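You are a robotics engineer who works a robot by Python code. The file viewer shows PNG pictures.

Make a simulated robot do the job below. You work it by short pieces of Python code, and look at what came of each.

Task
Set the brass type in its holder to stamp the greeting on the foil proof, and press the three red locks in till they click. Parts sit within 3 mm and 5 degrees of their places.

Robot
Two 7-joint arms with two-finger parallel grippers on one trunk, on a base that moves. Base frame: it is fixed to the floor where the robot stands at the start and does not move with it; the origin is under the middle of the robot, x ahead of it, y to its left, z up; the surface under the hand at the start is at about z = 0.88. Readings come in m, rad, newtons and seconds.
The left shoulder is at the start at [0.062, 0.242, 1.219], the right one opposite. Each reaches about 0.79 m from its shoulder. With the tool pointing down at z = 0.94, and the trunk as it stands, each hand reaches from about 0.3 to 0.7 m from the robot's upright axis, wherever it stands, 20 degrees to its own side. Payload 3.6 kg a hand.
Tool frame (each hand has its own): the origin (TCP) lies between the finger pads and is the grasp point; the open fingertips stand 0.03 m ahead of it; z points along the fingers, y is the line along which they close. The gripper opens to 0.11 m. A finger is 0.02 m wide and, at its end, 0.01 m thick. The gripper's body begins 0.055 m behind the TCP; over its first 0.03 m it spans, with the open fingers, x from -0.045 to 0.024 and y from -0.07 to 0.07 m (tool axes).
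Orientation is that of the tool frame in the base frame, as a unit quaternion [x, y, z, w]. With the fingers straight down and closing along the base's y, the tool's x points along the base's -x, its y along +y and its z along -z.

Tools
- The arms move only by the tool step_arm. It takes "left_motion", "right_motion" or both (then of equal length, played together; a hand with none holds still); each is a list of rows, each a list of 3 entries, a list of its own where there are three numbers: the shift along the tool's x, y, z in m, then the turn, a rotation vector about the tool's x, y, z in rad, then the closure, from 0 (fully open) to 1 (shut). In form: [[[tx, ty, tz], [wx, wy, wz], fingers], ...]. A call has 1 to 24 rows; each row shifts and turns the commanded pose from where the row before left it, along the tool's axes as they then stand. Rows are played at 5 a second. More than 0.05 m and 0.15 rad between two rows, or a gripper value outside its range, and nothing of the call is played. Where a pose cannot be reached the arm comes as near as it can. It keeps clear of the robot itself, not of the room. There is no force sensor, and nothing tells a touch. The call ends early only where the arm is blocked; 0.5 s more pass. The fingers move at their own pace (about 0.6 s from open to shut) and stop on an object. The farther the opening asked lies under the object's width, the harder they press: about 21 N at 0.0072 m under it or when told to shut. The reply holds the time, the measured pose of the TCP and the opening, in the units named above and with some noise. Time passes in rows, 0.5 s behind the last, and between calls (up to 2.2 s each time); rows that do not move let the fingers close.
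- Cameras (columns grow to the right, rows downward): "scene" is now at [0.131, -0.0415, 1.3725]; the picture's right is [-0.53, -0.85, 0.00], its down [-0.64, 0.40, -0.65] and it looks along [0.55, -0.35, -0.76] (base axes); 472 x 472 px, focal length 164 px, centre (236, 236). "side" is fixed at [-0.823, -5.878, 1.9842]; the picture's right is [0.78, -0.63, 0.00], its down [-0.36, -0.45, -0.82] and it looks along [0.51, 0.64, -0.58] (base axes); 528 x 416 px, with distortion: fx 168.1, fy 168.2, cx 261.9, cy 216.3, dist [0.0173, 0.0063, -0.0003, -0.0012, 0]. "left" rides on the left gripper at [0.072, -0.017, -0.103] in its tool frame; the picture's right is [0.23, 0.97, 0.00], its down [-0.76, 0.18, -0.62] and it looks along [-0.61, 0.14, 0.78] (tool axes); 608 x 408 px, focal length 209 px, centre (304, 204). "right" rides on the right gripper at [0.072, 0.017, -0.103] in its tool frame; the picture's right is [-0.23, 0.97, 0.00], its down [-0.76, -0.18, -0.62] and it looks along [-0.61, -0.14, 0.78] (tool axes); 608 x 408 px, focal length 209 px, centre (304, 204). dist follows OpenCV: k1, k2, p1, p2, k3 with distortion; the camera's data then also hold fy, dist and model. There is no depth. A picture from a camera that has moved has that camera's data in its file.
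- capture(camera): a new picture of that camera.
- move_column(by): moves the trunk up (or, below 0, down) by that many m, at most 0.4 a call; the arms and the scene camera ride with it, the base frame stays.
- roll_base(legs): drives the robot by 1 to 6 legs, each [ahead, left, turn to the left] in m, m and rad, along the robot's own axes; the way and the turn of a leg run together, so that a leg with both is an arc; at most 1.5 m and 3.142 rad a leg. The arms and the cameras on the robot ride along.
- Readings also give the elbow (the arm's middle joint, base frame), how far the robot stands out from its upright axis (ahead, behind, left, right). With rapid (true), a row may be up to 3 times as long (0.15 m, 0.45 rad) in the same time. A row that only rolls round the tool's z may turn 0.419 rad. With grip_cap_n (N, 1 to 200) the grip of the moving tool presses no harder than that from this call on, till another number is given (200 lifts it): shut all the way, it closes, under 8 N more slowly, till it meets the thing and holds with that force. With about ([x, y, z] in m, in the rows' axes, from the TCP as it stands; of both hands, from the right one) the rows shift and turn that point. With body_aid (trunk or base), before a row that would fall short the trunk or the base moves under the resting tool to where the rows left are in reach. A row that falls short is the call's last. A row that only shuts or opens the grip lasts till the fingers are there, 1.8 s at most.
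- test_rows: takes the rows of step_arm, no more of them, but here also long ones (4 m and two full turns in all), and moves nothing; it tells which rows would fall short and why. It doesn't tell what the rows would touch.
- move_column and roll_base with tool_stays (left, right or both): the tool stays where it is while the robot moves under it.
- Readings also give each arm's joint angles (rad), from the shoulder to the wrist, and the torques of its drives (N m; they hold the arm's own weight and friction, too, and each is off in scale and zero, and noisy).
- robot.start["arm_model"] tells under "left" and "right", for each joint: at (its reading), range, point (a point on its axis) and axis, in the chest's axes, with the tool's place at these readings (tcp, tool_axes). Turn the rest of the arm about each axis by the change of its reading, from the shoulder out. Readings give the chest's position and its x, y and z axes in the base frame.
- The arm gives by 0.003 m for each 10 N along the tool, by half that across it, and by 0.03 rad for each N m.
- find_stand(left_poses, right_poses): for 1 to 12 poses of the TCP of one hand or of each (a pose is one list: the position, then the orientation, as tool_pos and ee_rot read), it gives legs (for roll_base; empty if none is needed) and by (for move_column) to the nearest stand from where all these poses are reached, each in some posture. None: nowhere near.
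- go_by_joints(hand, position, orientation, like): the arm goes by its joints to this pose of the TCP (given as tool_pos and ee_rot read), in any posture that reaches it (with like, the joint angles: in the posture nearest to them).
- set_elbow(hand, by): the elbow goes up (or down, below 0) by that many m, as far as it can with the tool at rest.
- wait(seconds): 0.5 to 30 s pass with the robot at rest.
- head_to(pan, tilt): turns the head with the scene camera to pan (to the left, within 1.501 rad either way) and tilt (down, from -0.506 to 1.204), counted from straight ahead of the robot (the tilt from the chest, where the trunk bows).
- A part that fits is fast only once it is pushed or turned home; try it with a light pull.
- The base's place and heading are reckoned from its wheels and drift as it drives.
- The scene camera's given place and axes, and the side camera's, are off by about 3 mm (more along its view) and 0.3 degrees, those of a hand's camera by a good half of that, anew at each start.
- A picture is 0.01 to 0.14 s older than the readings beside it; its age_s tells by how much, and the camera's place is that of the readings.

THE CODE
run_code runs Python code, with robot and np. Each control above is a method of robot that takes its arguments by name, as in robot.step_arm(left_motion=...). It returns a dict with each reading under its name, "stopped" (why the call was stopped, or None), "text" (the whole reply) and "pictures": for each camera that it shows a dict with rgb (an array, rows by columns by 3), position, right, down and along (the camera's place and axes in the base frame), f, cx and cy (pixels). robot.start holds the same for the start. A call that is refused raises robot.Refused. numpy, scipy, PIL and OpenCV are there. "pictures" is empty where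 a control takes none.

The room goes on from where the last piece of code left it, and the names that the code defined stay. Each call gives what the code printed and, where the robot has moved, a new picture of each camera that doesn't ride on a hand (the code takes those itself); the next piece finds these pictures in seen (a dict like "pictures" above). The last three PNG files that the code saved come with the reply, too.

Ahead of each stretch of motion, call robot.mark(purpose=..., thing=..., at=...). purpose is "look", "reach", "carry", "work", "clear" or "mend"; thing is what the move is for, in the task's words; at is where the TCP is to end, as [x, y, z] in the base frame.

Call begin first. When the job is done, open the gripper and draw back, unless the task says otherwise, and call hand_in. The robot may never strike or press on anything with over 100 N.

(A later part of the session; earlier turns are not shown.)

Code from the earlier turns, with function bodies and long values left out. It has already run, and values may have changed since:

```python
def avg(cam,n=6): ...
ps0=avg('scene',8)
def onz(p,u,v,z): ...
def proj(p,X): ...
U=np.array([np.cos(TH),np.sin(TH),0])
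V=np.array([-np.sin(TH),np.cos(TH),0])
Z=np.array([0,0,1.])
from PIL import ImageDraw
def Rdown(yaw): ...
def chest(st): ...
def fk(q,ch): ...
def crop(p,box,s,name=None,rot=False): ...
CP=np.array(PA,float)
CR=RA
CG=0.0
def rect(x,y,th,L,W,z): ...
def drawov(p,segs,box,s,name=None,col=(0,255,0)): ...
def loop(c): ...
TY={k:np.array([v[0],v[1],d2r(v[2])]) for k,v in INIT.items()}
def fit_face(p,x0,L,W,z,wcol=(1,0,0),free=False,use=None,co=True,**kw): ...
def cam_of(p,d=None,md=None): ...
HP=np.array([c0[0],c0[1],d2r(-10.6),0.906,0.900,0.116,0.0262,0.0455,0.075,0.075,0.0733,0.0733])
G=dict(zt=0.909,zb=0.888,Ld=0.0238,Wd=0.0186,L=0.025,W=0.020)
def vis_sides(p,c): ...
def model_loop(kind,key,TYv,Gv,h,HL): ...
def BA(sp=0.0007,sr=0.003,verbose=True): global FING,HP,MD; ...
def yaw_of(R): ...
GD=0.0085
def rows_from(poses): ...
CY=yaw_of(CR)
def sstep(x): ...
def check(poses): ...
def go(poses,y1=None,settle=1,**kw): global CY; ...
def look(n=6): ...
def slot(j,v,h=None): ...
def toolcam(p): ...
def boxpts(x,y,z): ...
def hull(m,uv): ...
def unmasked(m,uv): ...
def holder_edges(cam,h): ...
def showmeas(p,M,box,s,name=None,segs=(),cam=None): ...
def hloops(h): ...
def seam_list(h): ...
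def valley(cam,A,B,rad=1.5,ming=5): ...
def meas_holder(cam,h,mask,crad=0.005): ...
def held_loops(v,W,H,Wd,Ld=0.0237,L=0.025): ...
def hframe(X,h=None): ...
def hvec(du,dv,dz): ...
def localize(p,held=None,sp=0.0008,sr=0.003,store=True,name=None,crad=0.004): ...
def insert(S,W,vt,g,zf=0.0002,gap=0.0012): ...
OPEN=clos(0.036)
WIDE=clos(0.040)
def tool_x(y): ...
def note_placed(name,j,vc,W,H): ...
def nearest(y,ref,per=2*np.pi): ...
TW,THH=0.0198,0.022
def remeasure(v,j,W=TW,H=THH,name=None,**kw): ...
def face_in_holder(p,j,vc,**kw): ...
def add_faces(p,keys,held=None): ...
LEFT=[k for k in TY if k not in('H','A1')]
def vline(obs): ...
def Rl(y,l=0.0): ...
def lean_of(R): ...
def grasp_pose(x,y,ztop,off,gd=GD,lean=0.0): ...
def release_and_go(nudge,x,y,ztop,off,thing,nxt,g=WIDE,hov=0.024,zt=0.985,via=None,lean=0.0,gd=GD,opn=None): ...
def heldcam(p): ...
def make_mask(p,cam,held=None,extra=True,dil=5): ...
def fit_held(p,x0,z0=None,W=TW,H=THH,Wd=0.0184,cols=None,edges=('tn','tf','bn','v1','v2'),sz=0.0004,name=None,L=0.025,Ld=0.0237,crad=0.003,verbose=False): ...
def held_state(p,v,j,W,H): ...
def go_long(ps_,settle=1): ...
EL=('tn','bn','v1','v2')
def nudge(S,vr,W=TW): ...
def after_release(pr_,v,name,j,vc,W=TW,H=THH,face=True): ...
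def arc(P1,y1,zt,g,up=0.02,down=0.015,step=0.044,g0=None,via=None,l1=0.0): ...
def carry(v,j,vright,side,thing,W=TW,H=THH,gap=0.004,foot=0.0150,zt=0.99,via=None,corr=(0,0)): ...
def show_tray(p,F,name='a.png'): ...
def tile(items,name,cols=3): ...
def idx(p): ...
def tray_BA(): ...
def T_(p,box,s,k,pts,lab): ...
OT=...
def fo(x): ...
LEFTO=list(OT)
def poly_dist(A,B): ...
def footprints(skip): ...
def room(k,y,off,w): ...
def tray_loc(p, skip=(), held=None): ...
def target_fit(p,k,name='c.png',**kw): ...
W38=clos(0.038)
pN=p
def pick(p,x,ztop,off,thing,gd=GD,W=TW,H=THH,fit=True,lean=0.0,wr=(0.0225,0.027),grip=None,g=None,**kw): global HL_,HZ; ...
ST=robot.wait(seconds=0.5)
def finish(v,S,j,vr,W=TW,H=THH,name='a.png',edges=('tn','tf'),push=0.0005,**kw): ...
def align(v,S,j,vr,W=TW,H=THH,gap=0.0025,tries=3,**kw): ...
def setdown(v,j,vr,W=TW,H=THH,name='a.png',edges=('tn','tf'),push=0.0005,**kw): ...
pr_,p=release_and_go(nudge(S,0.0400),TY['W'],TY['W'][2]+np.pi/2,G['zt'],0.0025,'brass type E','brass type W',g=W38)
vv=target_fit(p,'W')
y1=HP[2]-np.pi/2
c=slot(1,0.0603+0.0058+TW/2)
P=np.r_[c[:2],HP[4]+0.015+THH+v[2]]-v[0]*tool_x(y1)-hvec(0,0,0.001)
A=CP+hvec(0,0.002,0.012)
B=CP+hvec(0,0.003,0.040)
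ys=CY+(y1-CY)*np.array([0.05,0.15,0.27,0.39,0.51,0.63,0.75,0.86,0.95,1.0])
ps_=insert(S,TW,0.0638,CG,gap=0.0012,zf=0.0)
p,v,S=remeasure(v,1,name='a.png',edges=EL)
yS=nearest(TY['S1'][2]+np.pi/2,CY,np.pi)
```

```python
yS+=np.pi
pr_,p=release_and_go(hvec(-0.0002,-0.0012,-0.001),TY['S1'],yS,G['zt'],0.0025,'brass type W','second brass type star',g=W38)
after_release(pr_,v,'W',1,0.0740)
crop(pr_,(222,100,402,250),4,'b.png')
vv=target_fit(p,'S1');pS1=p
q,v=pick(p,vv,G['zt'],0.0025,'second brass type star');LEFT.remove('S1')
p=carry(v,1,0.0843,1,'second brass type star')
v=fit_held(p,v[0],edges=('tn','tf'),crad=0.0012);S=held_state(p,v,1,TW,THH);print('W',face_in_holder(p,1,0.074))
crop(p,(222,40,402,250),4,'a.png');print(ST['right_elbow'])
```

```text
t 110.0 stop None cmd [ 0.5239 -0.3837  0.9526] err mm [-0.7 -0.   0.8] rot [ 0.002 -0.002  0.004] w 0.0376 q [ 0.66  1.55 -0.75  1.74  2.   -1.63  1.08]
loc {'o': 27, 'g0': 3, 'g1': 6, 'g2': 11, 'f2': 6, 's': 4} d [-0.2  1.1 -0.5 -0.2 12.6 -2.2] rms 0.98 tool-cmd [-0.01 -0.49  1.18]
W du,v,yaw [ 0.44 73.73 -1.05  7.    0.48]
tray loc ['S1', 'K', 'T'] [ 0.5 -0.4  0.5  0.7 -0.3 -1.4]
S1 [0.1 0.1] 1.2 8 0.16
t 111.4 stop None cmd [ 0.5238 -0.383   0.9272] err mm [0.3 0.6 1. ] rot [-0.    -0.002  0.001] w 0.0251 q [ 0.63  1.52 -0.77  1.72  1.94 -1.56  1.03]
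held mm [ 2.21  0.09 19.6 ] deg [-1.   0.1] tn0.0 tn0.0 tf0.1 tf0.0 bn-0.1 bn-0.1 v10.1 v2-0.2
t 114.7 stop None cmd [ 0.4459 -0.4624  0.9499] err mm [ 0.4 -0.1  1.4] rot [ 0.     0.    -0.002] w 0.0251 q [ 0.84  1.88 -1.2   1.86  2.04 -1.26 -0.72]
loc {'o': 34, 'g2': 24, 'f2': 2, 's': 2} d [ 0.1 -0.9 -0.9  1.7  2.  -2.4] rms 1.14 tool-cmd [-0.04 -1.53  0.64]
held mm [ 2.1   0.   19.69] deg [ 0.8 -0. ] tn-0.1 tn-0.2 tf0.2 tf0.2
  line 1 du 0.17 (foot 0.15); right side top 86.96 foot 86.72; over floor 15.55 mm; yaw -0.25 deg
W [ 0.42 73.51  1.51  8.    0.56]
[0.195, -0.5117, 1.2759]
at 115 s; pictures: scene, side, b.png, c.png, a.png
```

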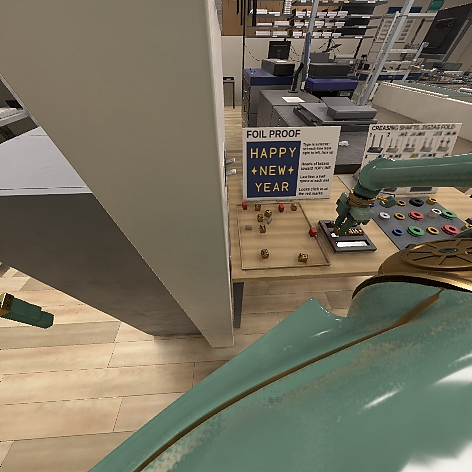

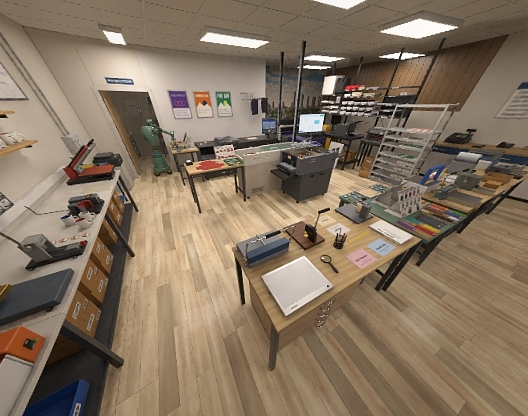

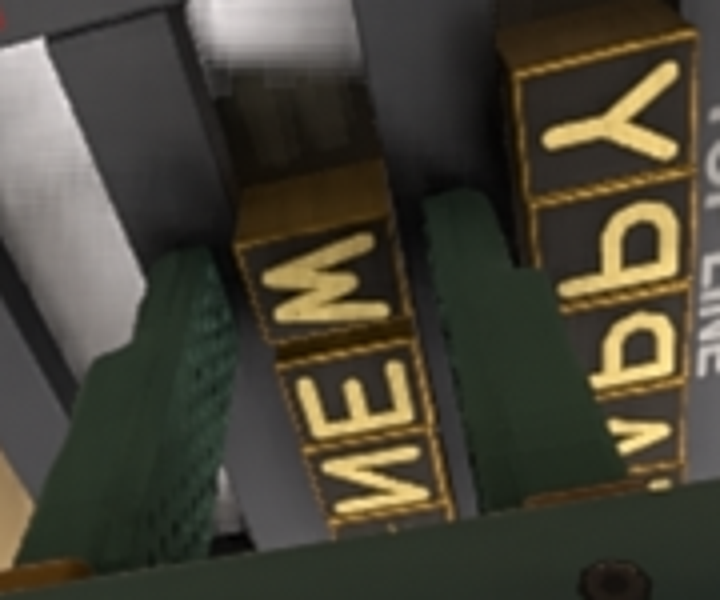

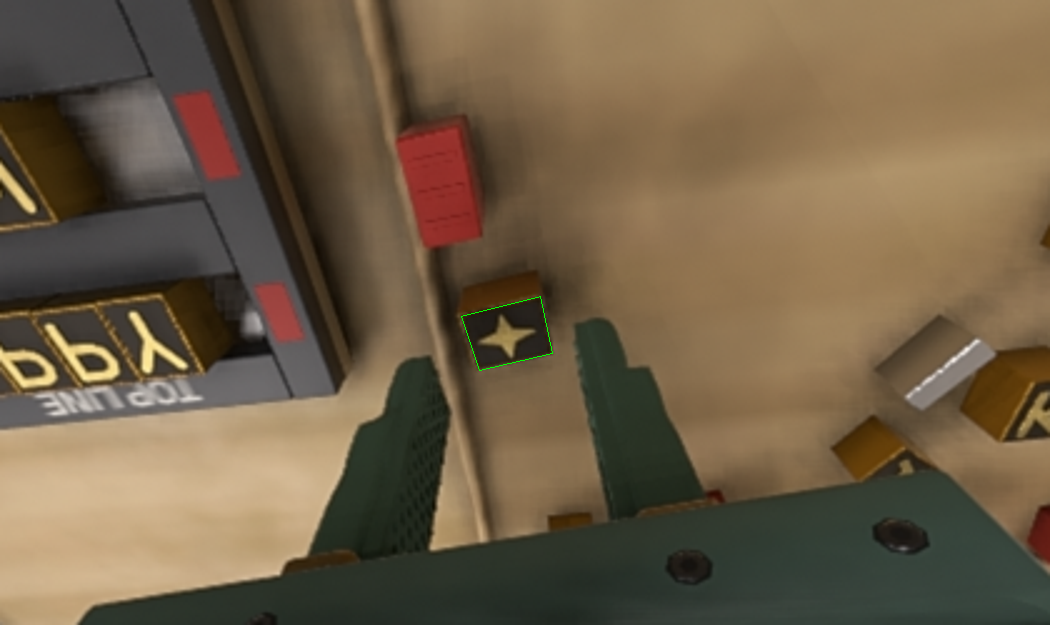

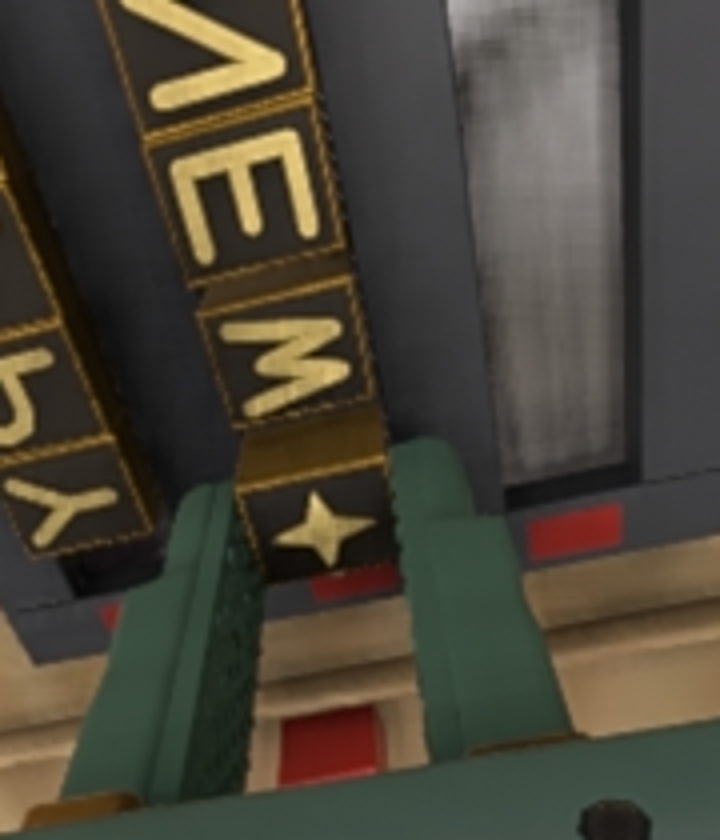

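```python
ps_=insert(S,TW,0.0836,CG,gap=0.002,zf=0.0008)
L_=ps_[-1][0]
ps_+=[(L_+hvec(0,-0.0022,0),)+ps_[-1][1:],(L_+hvec(0,-0.0044,-0.0003),)+ps_[-1][1:]]
go(ps_,settle=1)
p,v,S=remeasure(v,1);crop(p,(222,20,402,230),4,'a.png');print(ST['right_joint torques'])
```

```text
t 116.0 stop None cmd [ 0.4443 -0.4698  0.9348] err mm [ 0.2 -1.4  2.4] rot [ 0.004  0.001 -0.   ] w 0.0251 q [ 0.83  1.87 -1.24  1.82  2.02 -1.21 -0.78]
loc {'o': 36, 'g1': 2, 'g2': 22, 'f2': 1, 's': 1} d [ 0.6 -0.   0.6  2.2  1.1 -1.9] rms 1.57 tool-cmd [ 0.03 -1.51  2.57]
held mm [ 1.94 -0.   19.58] deg [0. 0.] tn0.0 tn-0.0
  line 1 du 0.09 (foot 0.06); right side top 79.57 foot 79.70; over floor 2.54 mm; yaw 0.20 deg
[3.45, 14.67, 9.43, -1.42, -0.42, -0.35, -0.05]
at 116 s; pictures: scene, side, a.png
```

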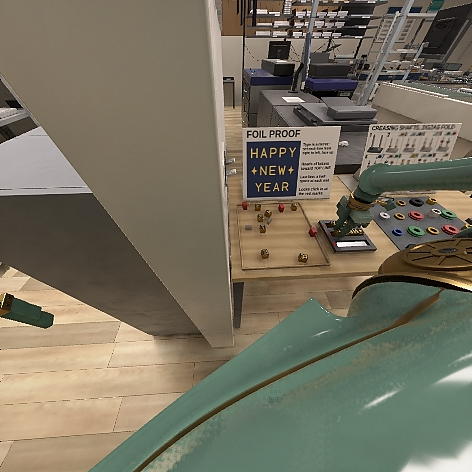

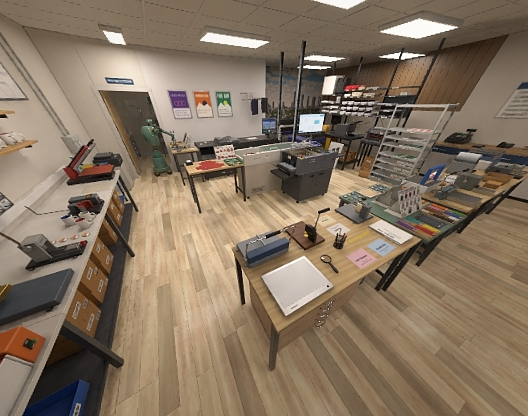

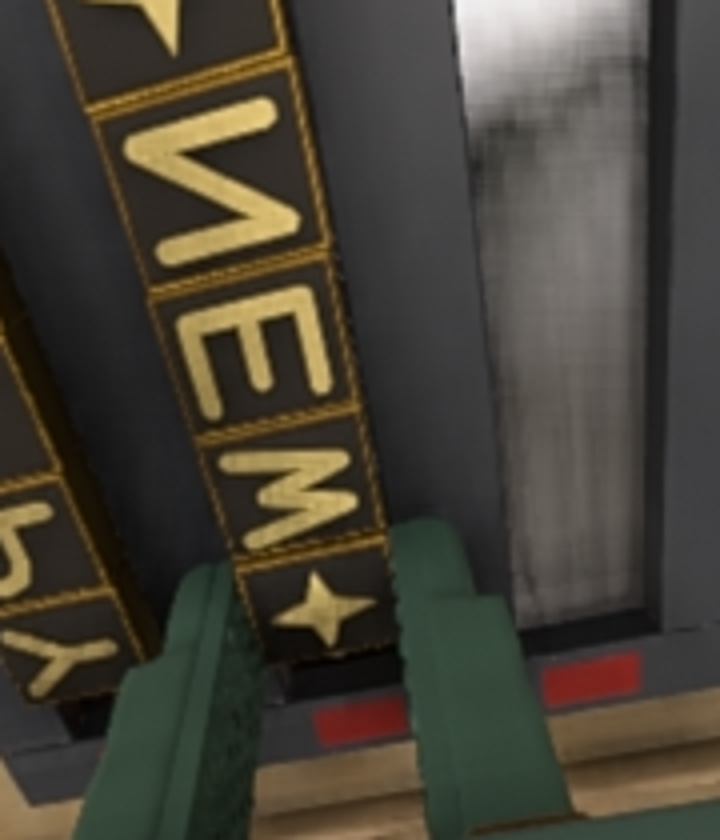

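```python
sc=avg('scene',6)
st=ST;f_=fk(np.array(st['right_joint angles']),chest(st));wc=f_[2][5]
im=crop(sc,(320,150,420,260),9);d=ImageDraw.Draw(im)
dirv=(wc-sc['position']);dirv/=np.linalg.norm(dirv);a=np.cross(dirv,Z);a/=np.linalg.norm(a);b=np.cross(dirv,a)
for rad,col in [(0.04,'yellow'),(0.055,'cyan')]:
    t=np.linspace(0,2*np.pi,40);uv=(proj(sc,wc+rad*(np.outer(np.cos(t),a)+np.outer(np.sin(t),b)))-[320,150])*9;d.line([tuple(x) for x in uv],fill=col)
im.save('a.png');print(wc,f_[3][5],f_[3][4])
tile([(ps0,(130,140,190,200),8),(sc,(205,140,265,200),8)],'b.png',2)
```

```text
[ 0.4448 -0.4714  1.1271] [ 0.4956 -0.7081 -0.503 ] [ 0.825   0.2359 -0.5137]
at 116 s; pictures: a.png, b.png
```

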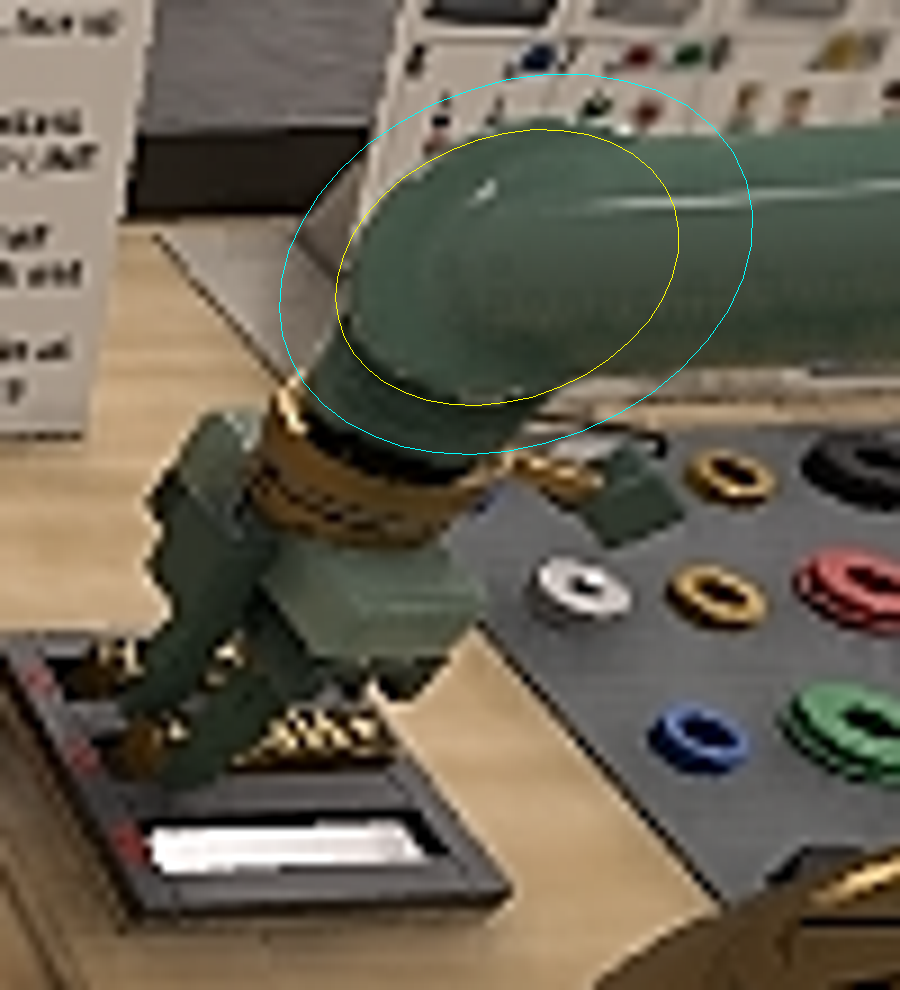

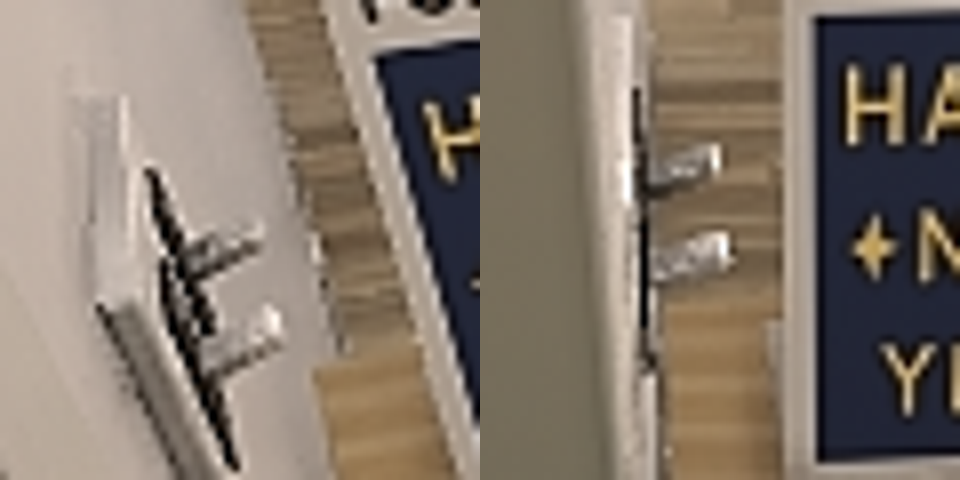

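```python
for uv0,uv1 in [((275,322),(728,250)),((262,238),(720,160))]:
    for z in (1.14,1.157,1.175):
        X=onz(sc,205+(uv1[0]-480)/8,140+uv1[1]/8,z);X0=onz(ps0,130+uv0[0]/8,140+uv0[1]/8,z);print(z,round(X@U,4),round(X@V,4),round(X0@U,4),round(X0@V,4))
print(OT['HB'][:2]@U[:2],OT['HB'][:2]@V[:2],OT['L3'][:2]@U[:2],OT['L3'][:2]@V[:2])
cN=cam_of(pN)
for uv in [(205,0),(315,250),(378,400)]:
    X=onz(cN,100+uv[0]/2.5,20+uv[1]/2.5,0.8835);print('card foot',X@U,X@V)
```

```text
1.14 0.5714 0.0022 0.5737 0.0153
1.157 0.5391 0.004 0.5417 0.013
1.175 0.5049 0.006 0.5079 0.0105
1.14 0.6407 0.0012 0.6338 0.014
1.157 0.6032 0.0032 0.5974 0.0117
1.175 0.5636 0.0052 0.5589 0.0094
0.582418295111251 -0.04760502538797268 0.7148120660385611 -0.04461617607284039
card foot 0.7733553595392619 -0.2329822443113574
card foot 0.7623117020966934 -0.17199876428037844
card foot 0.7531791769014289 -0.11519422291052098
at 116 s; pictures: none, as the robot has not moved
```

```python
HW_,HH_=0.0098,0.0194;HGD=0.006
yH=OT['HB'][2]+np.pi/2
pr_,p=release_and_go(hvec(0,0,-0.0017),OT['HB'],yH,G['zb']+HH_,0.0,'second brass type star','half space',g=W38,hov=0.02,zt=0.97,gd=HGD)
after_release(pr_,v,'S1',1,0.0900);note_placed('W',1,0.070,TW,THH)
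crop(pr_,(222,20,402,230),3.5,'b.png')
tray_loc(p)
vv,n,e=fit_face(cam_of(p),OT['HB'],0.025,HW_,G['zb']+HH_,wcol=(1,0,-1));print(vv,OT['HB'],n,e)
drawov(cam_of(p),loop(rect(*vv,G['zb']+HH_)),(0,0,608,300),2.2,'c.png');pHB=p
```

```text
t 120.3 stop None cmd [ 0.5635 -0.1549  0.9483] err mm [ 0.8 -0.4  0.8] rot [ 0.002 -0.004 -0.   ] w 0.038 q [ 1.07  0.92 -0.96  1.7   1.94 -2.11 -1.21]
loc {'o': 37, 'g1': 3, 'g2': 17, 's': 1} d [-0.1 -0.8  1.   3.6 -1.6 -1.4] rms 1.07 tool-cmd [-0.39 -2.53  2.67]
S1 du,v,yaw [ 0.01 89.86 -0.35  6.    0.5 ]
[ 0.5643 -0.1545  1.3271  0.025   0.0098] [ 0.5635 -0.1549  1.3304] 8 0.27806501545115225
at 120 s; pictures: scene, side, b.png, c.png
```

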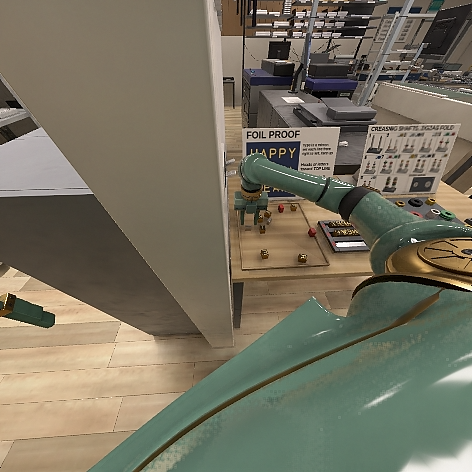

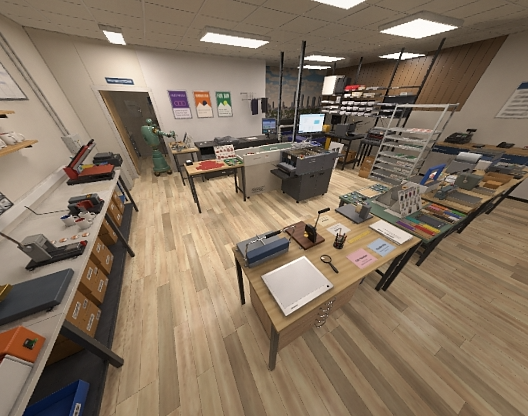

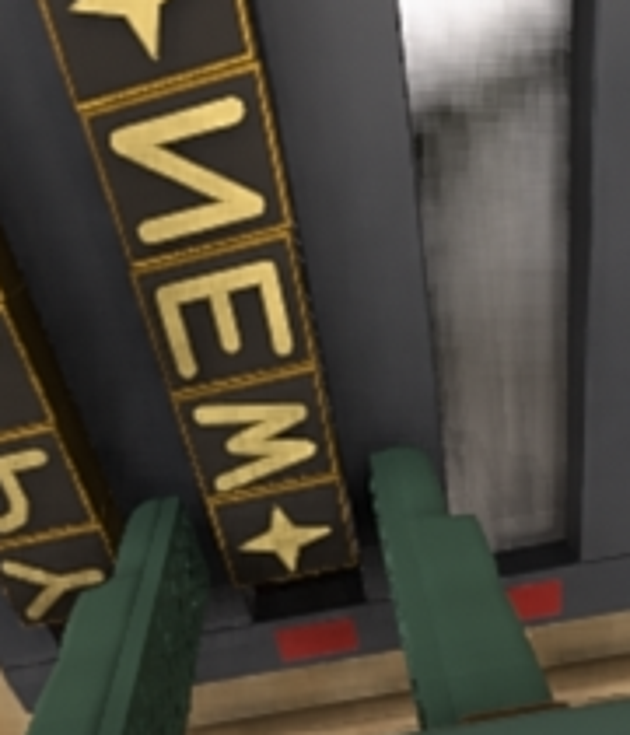

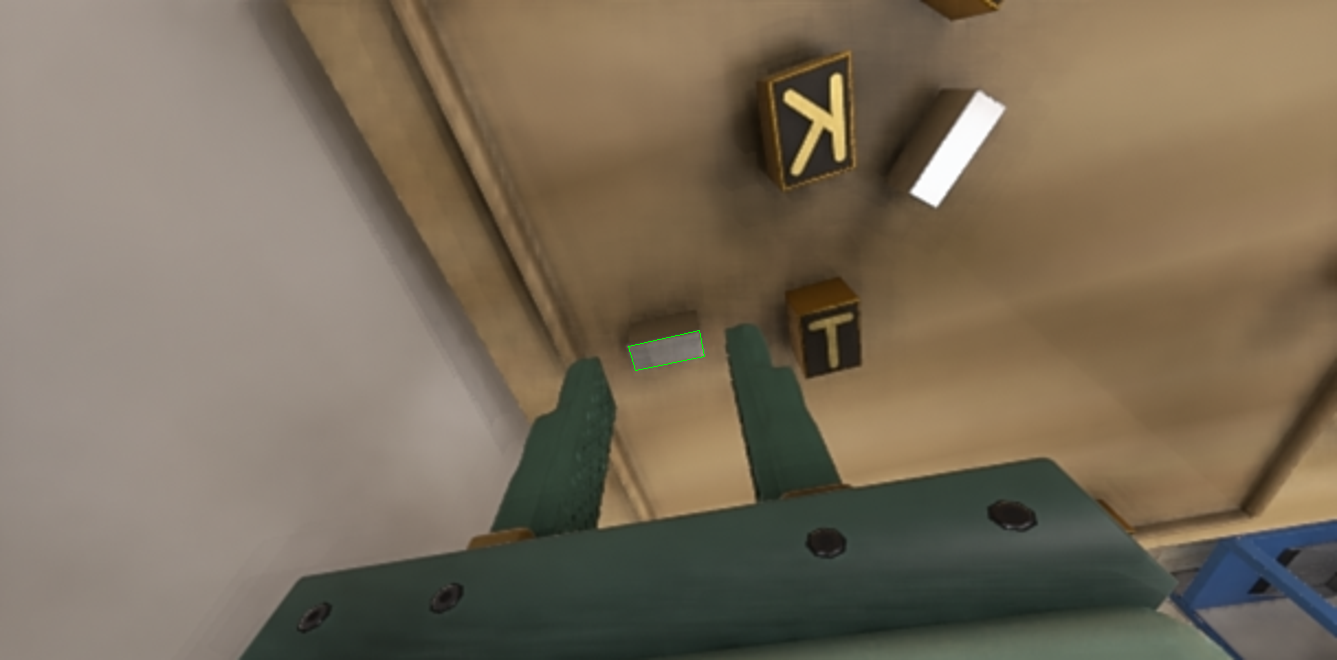

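```python
HK=dict(Wd=HW_,Ld=0.025)
q,v=pick(p,vv,G['zb']+HH_,0.0,'half space',gd=HGD,W=HW_,H=HH_,edges=('tn','tf'),cols={'tn':(1,0,-1),'tf':(1,0,-1)},name='b.png',**HK);LEFTO.remove('HB')
p=carry(v,2,0.0002,1,'half space',W=HW_,H=HH_,zt=0.978)
v=fit_held(p,v[0],W=HW_,H=HH_,edges=('tn','tf'),cols={'tn':None,'tf':None},crad=0.0006,name='a.png',**HK);S=held_state(p,v,2,HW_,HH_)
showmeas(p,p['M'].values(),(100,60,430,280),3.5,'c.png',sum([loop(c) for k,c in hloops(HP).items() if k[0] in 'go'],[]),cam_of(p))
```

```text
t 121.7 stop None cmd [ 0.5628 -0.1541  0.9271] err mm [ 0.8 -0.3  1.5] rot [ 0.002 -0.002  0.003] w 0.0247 q [ 1.02  0.9  -0.95  1.68  1.88 -2.06 -1.25]
held mm [-0.01 -0.   22.19] deg [0.1 0. ] tn0.0 tn-0.1 tf0.0 tf0.1
t 125.0 stop None cmd [ 0.3834 -0.5433  0.9499] err mm [-1.1 -0.4  1.1] rot [-0.002 -0.004 -0.003] w 0.0244 q [ 0.89  2.06 -1.44  1.79  2.13 -1.08 -1.1 ]
loc {'o': 15, 'g2': 7, 's': 1} d [ -0.6   0.   -0.3   2.6 -10.7   4. ] rms 0.86 tool-cmd [-1.57 -0.3   0.29]
held mm [ 0.22 -0.   22.16] deg [-0.1 -0.1] tn0.0 tn0.0 tf-0.6 tf0.3
  line 2 du -1.03 (foot -0.90); right side top 3.47 foot 3.58; over floor 15.33 mm; yaw 0.22 deg
at 125 s; pictures: scene, side, b.png, a.png, c.png
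```

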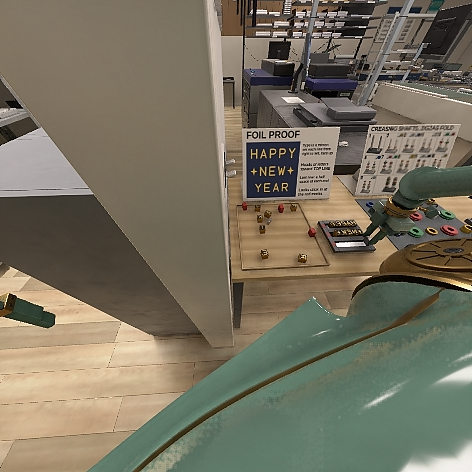

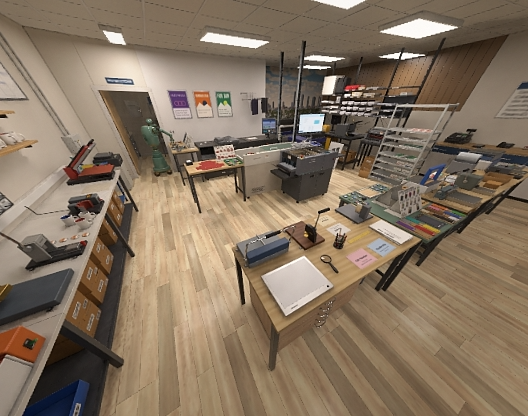

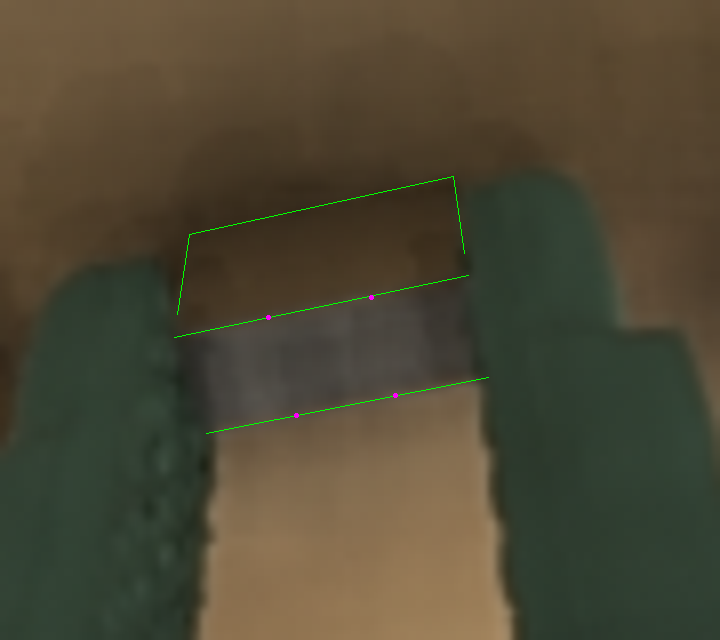

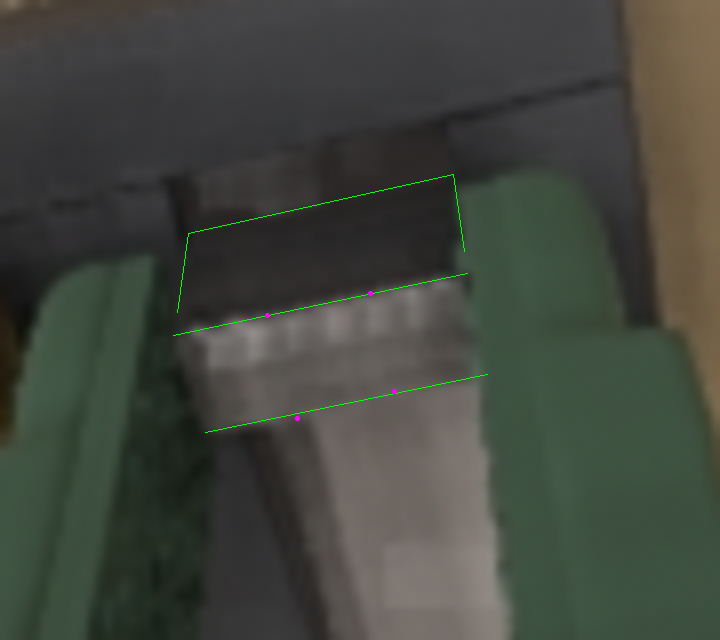

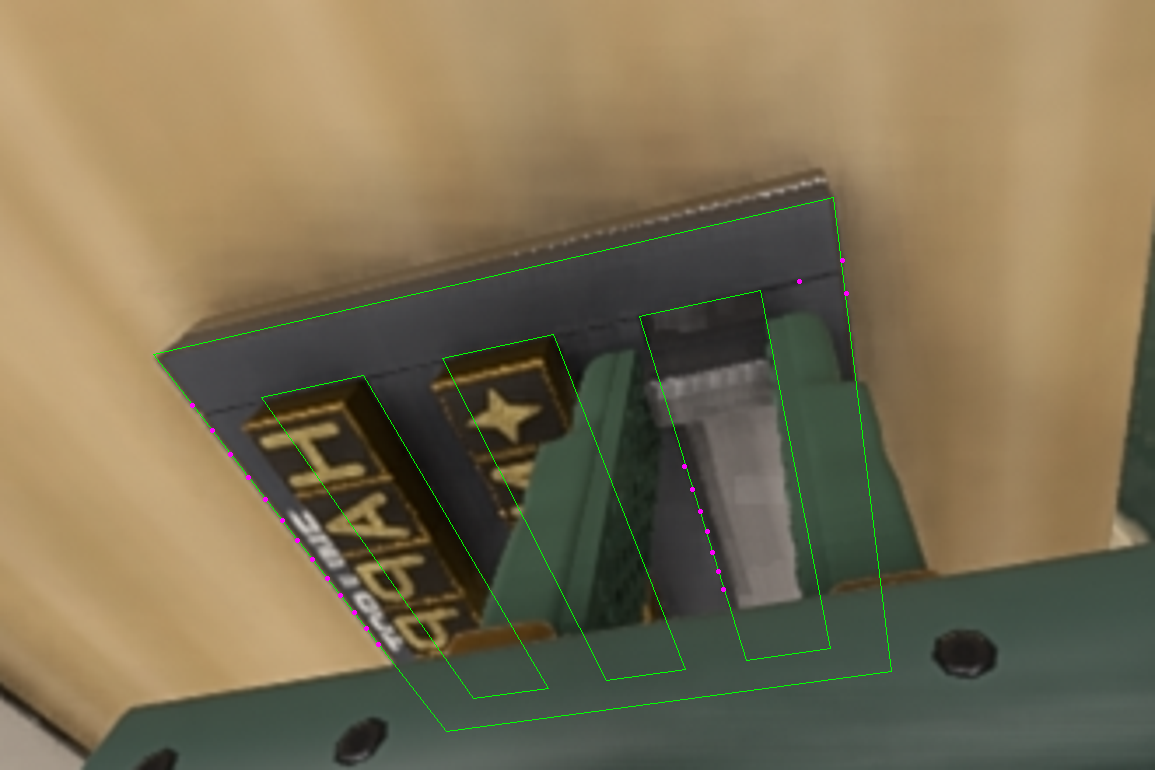

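```python
HKK=dict(edges=('tn',),cols={'tn':(-1,-1,-1)},**HK)
p,v,S=setdown(v,2,0.0002,W=HW_,H=HH_,**HKK)
```

```text
held mm [ 0.24 -0.   22.17] deg [-0. -0.] tn-0.0 tn0.0
  line 2 du -1.03 (foot -0.90); right side top 3.46 foot 3.55; over floor 15.32 mm; yaw 0.11 deg
loc {'o': 16, 'g2': 8, 's': 1} d [ -0.9   1.2   0.1   1.7 -16.6   3.7] rms 0.88 tool-cmd [-2.04  1.04  1.15]
held mm [ 0.27 -0.   22.17] deg [-0. -0.] tn-0.0 tn0.0
  line 2 du -0.89 (foot -0.71); right side top 3.81 foot 3.90; over floor 13.86 mm; yaw 0.15 deg
loc {'o': 14, 'g2': 5, 's': 1} d [-0.5  0.8  0.1  3.3 -8.2  4.9] rms 0.77 tool-cmd [-1.43  0.62  1.87]
held mm [ 0.26  0.   22.17] deg [ 0. -0.] tn-0.0 tn0.0
  line 2 du 0.08 (foot 0.18); right side top 2.32 foot 2.40; over floor 13.71 mm; yaw 0.21 deg
t 126.9 stop None cmd [ 0.3837 -0.5481  0.933 ] err mm [-0.2  0.9  2.4] rot [0.003 0.003 0.001] w 0.0244 q [ 0.92  2.02 -1.49  1.75  2.11 -1.06 -1.12]
loc {'o': 10, 'g2': 6} d [ -0.9   0.2   0.5   0.9 -14.6   0.9] rms 0.8 tool-cmd [-1.36  1.63  1.96]
held mm [ 0.29  0.   22.17] deg [-0.  0.] tn0.0 tn-0.0
  line 2 du -0.11 (foot 0.01); right side top 0.69 foot 0.82; over floor 0.09 mm; yaw -0.39 deg
[1.12, 13.55, 9.22, -2.86, -0.46, 0.67, -0.03]
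at 127 s; pictures: scene, side, a.png
```

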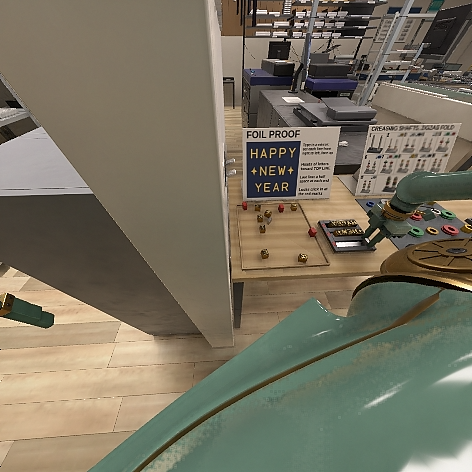

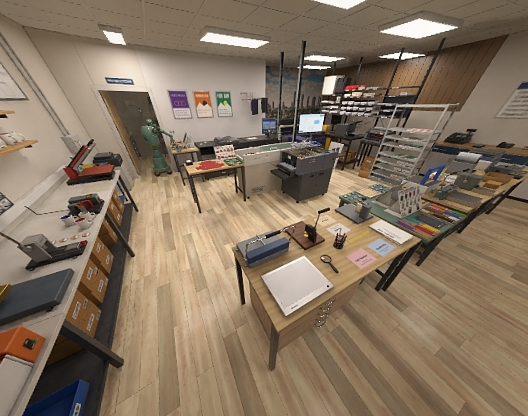

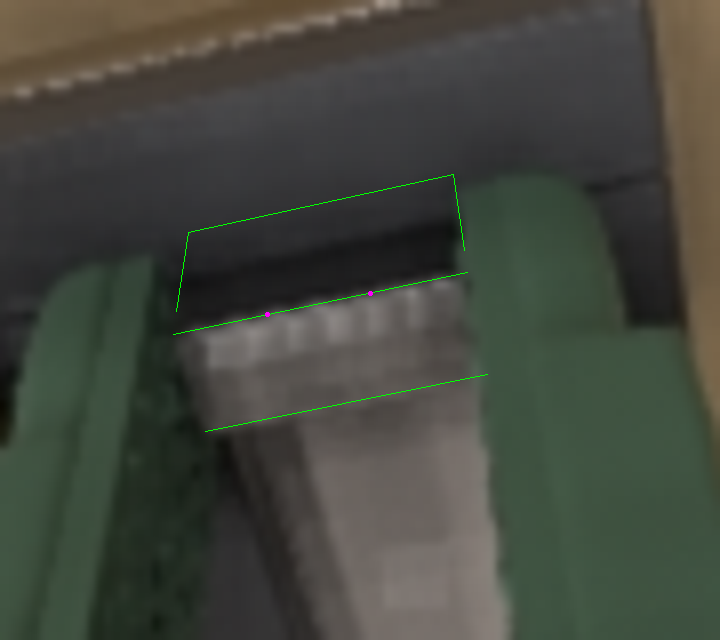

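```python
yY=TY['Y2'][2]-np.pi/2
pr_,p=release_and_go(hvec(0,-0.0006,0),TY['Y2'],yY,G['zt'],-0.0025,'half space','second brass type Y',g=W38)
after_release(pr_,v,'HB',2,0.0050,W=HW_,H=HH_,face=False)
crop(pr_,(182,100,382,250),4,'b.png')
vv=target_fit(p,'Y2');pY2=p;print(room('Y2',yY,-0.0025,0.038),ST['right_elbow'])
```

```text
t 131.8 stop None cmd [ 0.6674 -0.2296  0.9526] err mm [1.2 1.9 2.5] rot [-0.004  0.001  0.004] w 0.0375 q [ 1.17  0.78 -0.83  1.13  1.82 -2.12  1.6 ]
loc {'o': 9, 'g2': 5} d [-1.8  0.2  0.6  1.5 -1.5 -2.3] rms 0.59 tool-cmd [-0.56 -1.17  2.33]
tray loc ['Y2'] [-0.1 -0.6  0.2 -0.4 -0.  -0.1]
Y2 [0.  0.1] 1.5 8 0.18
{'A2': np.float64(11.4)} [0.4011, -0.3365, 1.1168]
at 132 s; pictures: scene, side, b.png, c.png
```

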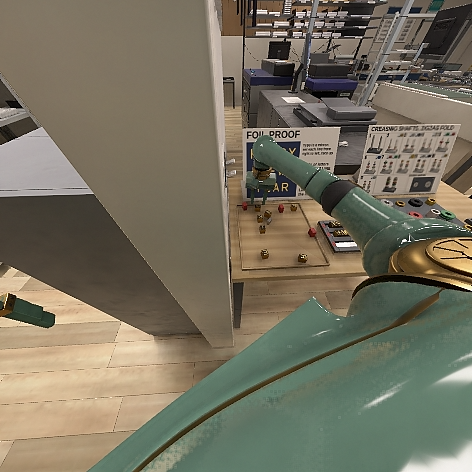

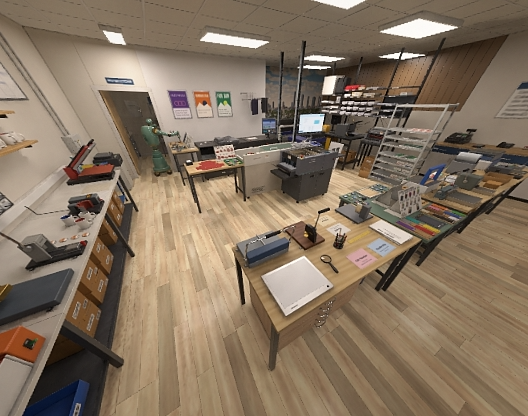

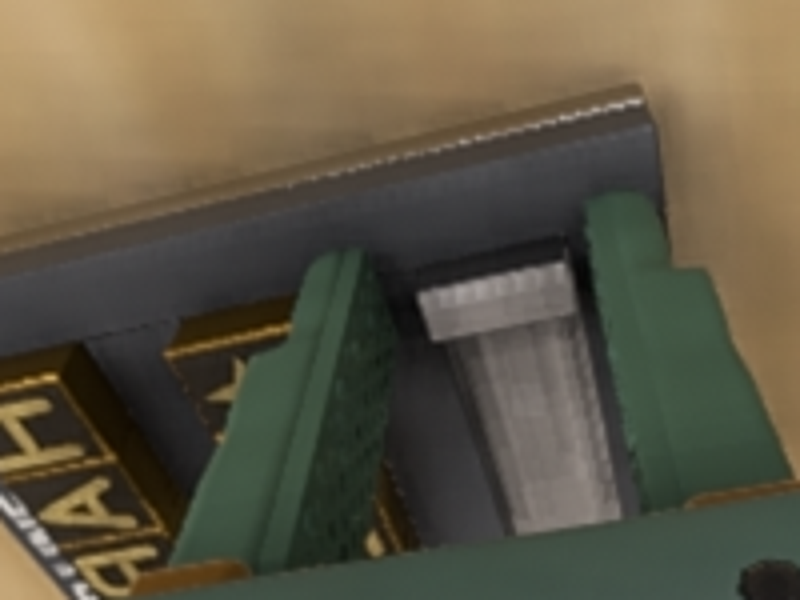

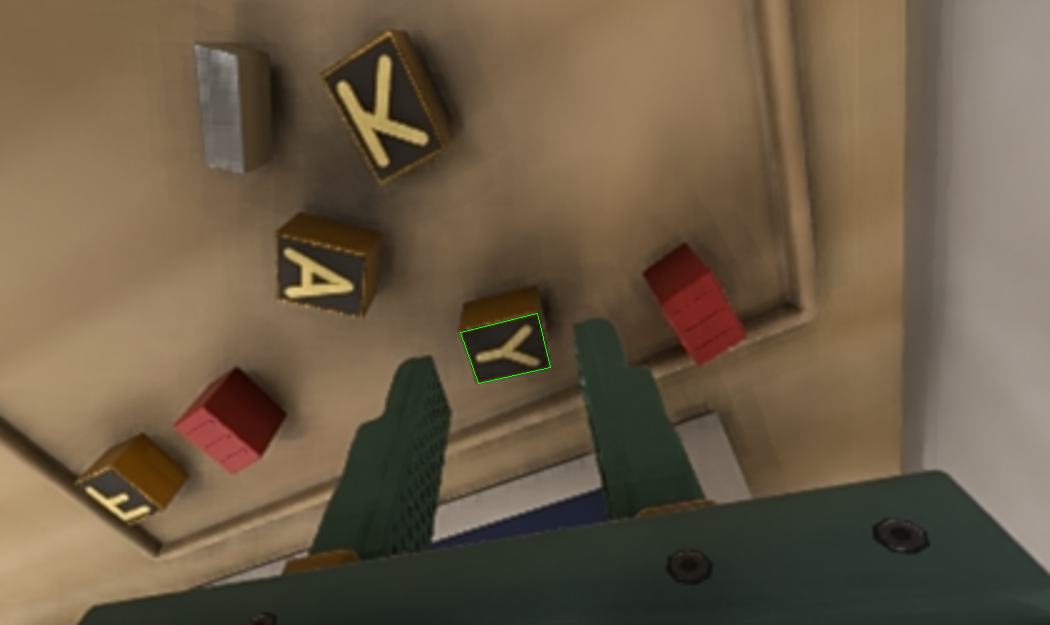

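```python
q,v=pick(p,vv,G['zt'],-0.0025,'second brass type Y');LEFT.remove('Y2')
p=carry(v,2,0.0105,-1,'second brass type Y')
showmeas(p,p['M'].values(),(200,0,560,260),3,'b.png',sum([loop(c) for k,c in hloops(HP).items() if k[0] in 'go'],[]),cam_of(p))
p,v,S=setdown(v,2,0.0100,edges=EL)
```

```text
t 133.3 stop None cmd [ 0.6667 -0.2309  0.9266] err mm [ 1.1 -0.5  1.6] rot [-0.005  0.005 -0.001] w 0.0246 q [ 1.12  0.77 -0.82  1.09  1.75 -2.04  1.52]
held mm [-2.06  0.17 19.57] deg [-1.2  0.2] tn0.2 tn-0.2 tf0.3 tf0.2 bn-0.2 bn-0.2 v10.1 v2-0.1
t 136.7 stop None cmd [ 0.3867 -0.5263  0.9499] err mm [ 0.1 -1.1  0.3] rot [-0.004 -0.001 -0.   ] w 0.0245 q [ 0.81  2.06 -1.38  1.84  2.11 -1.05  2.09]
loc {'o': 35, 'g2': 9} d [ 1.4  0.7  0.5  1.2 11.5 -4.5] rms 0.8 tool-cmd [ 1.5  -0.09  0.85]
held mm [-2.07  0.02 19.38] deg [0.1 0. ] tn-0.0 tn-0.0 bn0.0 bn-0.0 v10.1 v2-0.1
  line 2 du 1.21 (foot 1.11); right side top 14.56 foot 14.45; over floor 16.05 mm; yaw -0.33 deg
loc {'o': 35, 'g2': 9} d [-0.1 -0.3  1.2 -0.9 12.9 -4.6] rms 0.85 tool-cmd [0.92 0.83 1.56]
held mm [-2.09  0.02 19.39] deg [-0.   0.1] tn-0.0 tn-0.0 bn0.1 bn-0.1 v10.1 v2-0.1
  line 2 du -0.42 (foot -0.54); right side top 13.37 foot 13.22; over floor 13.70 mm; yaw 0.14 deg
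t 138.4 stop None cmd [ 0.3852 -0.5318  0.9331] err mm [0.9 1.4 1.2] rot [ 0.004 -0.002  0.001] w 0.0245 q [ 0.82  2.02 -1.43  1.8   2.1  -1.01  2.05]
loc {'o': 34, 'g2': 9} d [ 0.5  0.4  0.7 -1.7 14.4 -3.9] rms 0.79 tool-cmd [1.57 1.5  2.4 ]
held mm [-2.05  0.02 19.36] deg [0.1 0. ] tn-0.0 tn-0.0 bn-0.0 bn-0.0 v10.1 v2-0.1
  line 2 du 0.36 (foot 0.21); right side top 10.52 foot 10.53; over floor 0.86 mm; yaw 0.00 deg
[1.26, 15.55, 6.93, -3.35, -0.62, -0.29, -0.15]
at 138 s; pictures: scene, side, b.png, a.png
```

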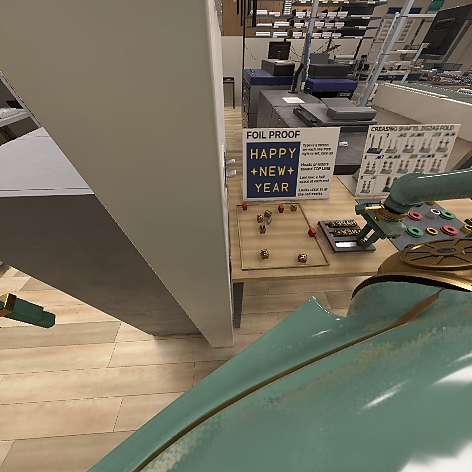

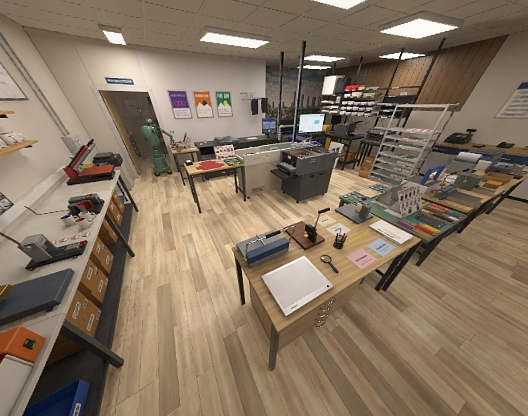

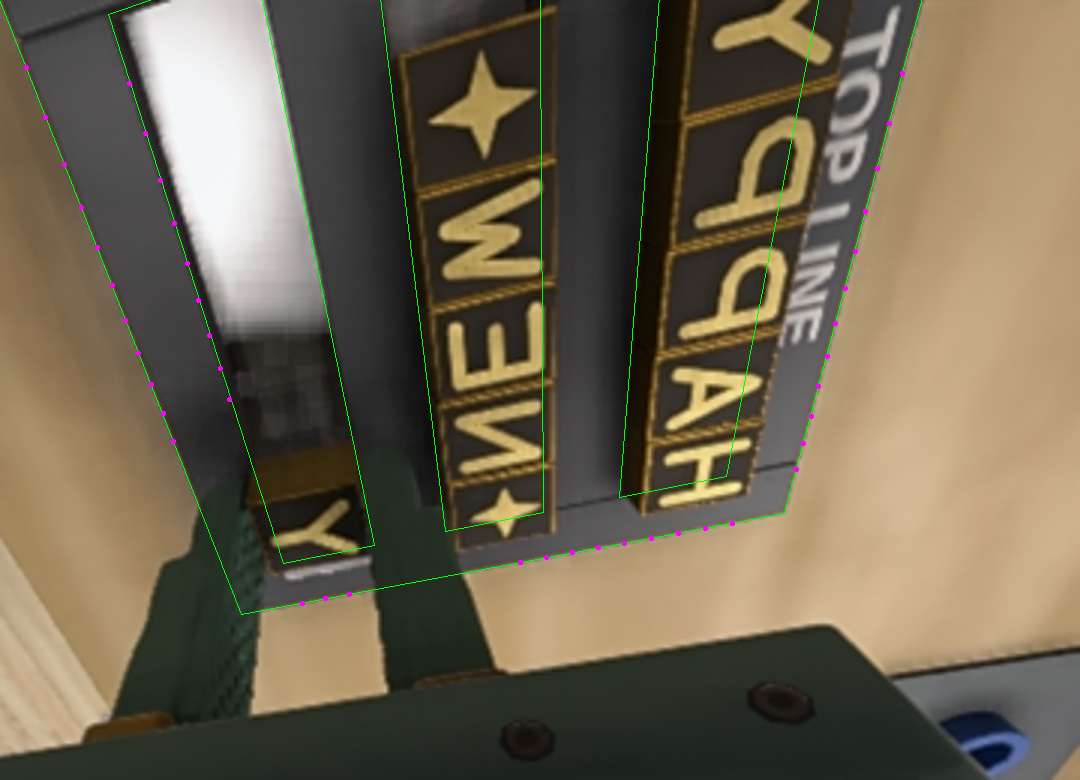

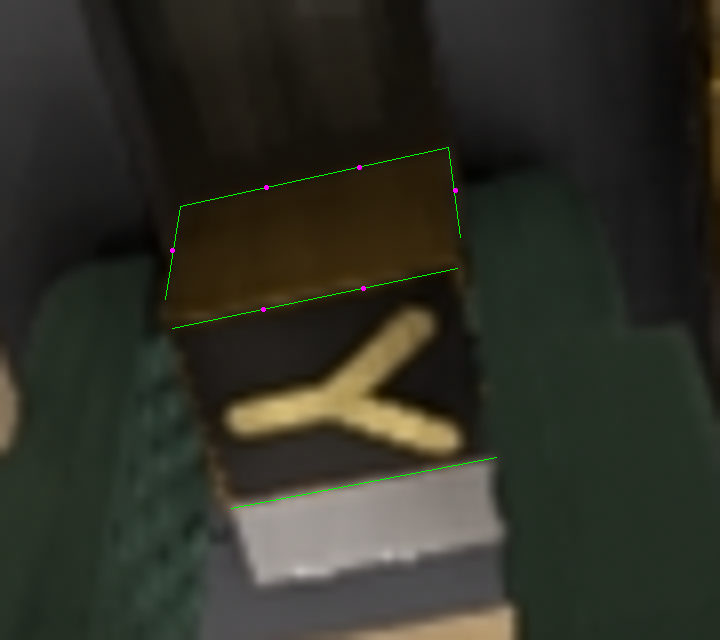

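```python
def release_and_go(nudge,x,y,ztop,off,thing,nxt,g=WIDE,hov=0.024,zt=0.985,via=None,lean=0.0,gd=GD,opn=None,up=0.022):
    P=CP+nudge;opn=opn or OPEN
    P1=grasp_pose(x,y,ztop,off,gd,lean)+[0,0,hov]
    ps_=arc(P1,y,zt,g,up=up,down=0.010,g0=opn,via=via,l1=lean);ps_=ps_[-24:] if len(ps_)>24 else ps_
    t=check(ps_);assert t.startswith('every'),t
    robot.mark(purpose='carry',thing=thing,at=list(P))
    if np.linalg.norm(nudge)>0: go([(P,CR,CG),(P,CR,CG),(P,CR,opn)],settle=0,quiet=True)
    else: go([(P,CR,opn)],settle=0,quiet=True)
    p=look(4);p['tag']='released'
    ps_=arc(P1,y,zt,g,up=up,down=0.010,g0=opn,via=via,l1=lean)
    robot.mark(purpose='reach',thing=nxt,at=list(P1))
    go_long(ps_,settle=1)
    return p,look(8)
yE=TY['E2'][2]+np.pi/2
pr_,p=release_and_go(nudge(S,0.0100),TY['E2'],yE,G['zt'],0.0025,'second brass type Y','second brass type E',g=W38,via=None)
after_release(pr_,v,'Y2',2,0.0200)
crop(pr_,(232,100,432,250),3.5,'b.png')
vv=target_fit(p,'E2');print(ST['right_elbow'])
```

```text
t 145.2 stop None cmd [ 0.4283 -0.171   0.9526] err mm [-0.1 -1.6  0.7] rot [-0.003  0.     0.005] w 0.0382 q [ 0.95  1.2  -1.02  2.28  1.93 -1.98  0.4 ]
loc {'o': 33, 'g2': 9} d [ 0.9  0.6  0.9  0.5 12.6 -5.1] rms 0.85 tool-cmd [ 1.5  -0.26  1.21]
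Y2 du,v,yaw [ 0.52 20.12 -0.01  8.    0.36]
tray loc ['E2', 'K', 'T'] [-0.2 -0.1  0.7 -0.3 -0.6 -1.5]
E2 [ 0.1 -0.1] -0.1 8 0.17
[0.3274, -0.4467, 1.1379]
at 145 s; pictures: scene, side, b.png, c.png
```

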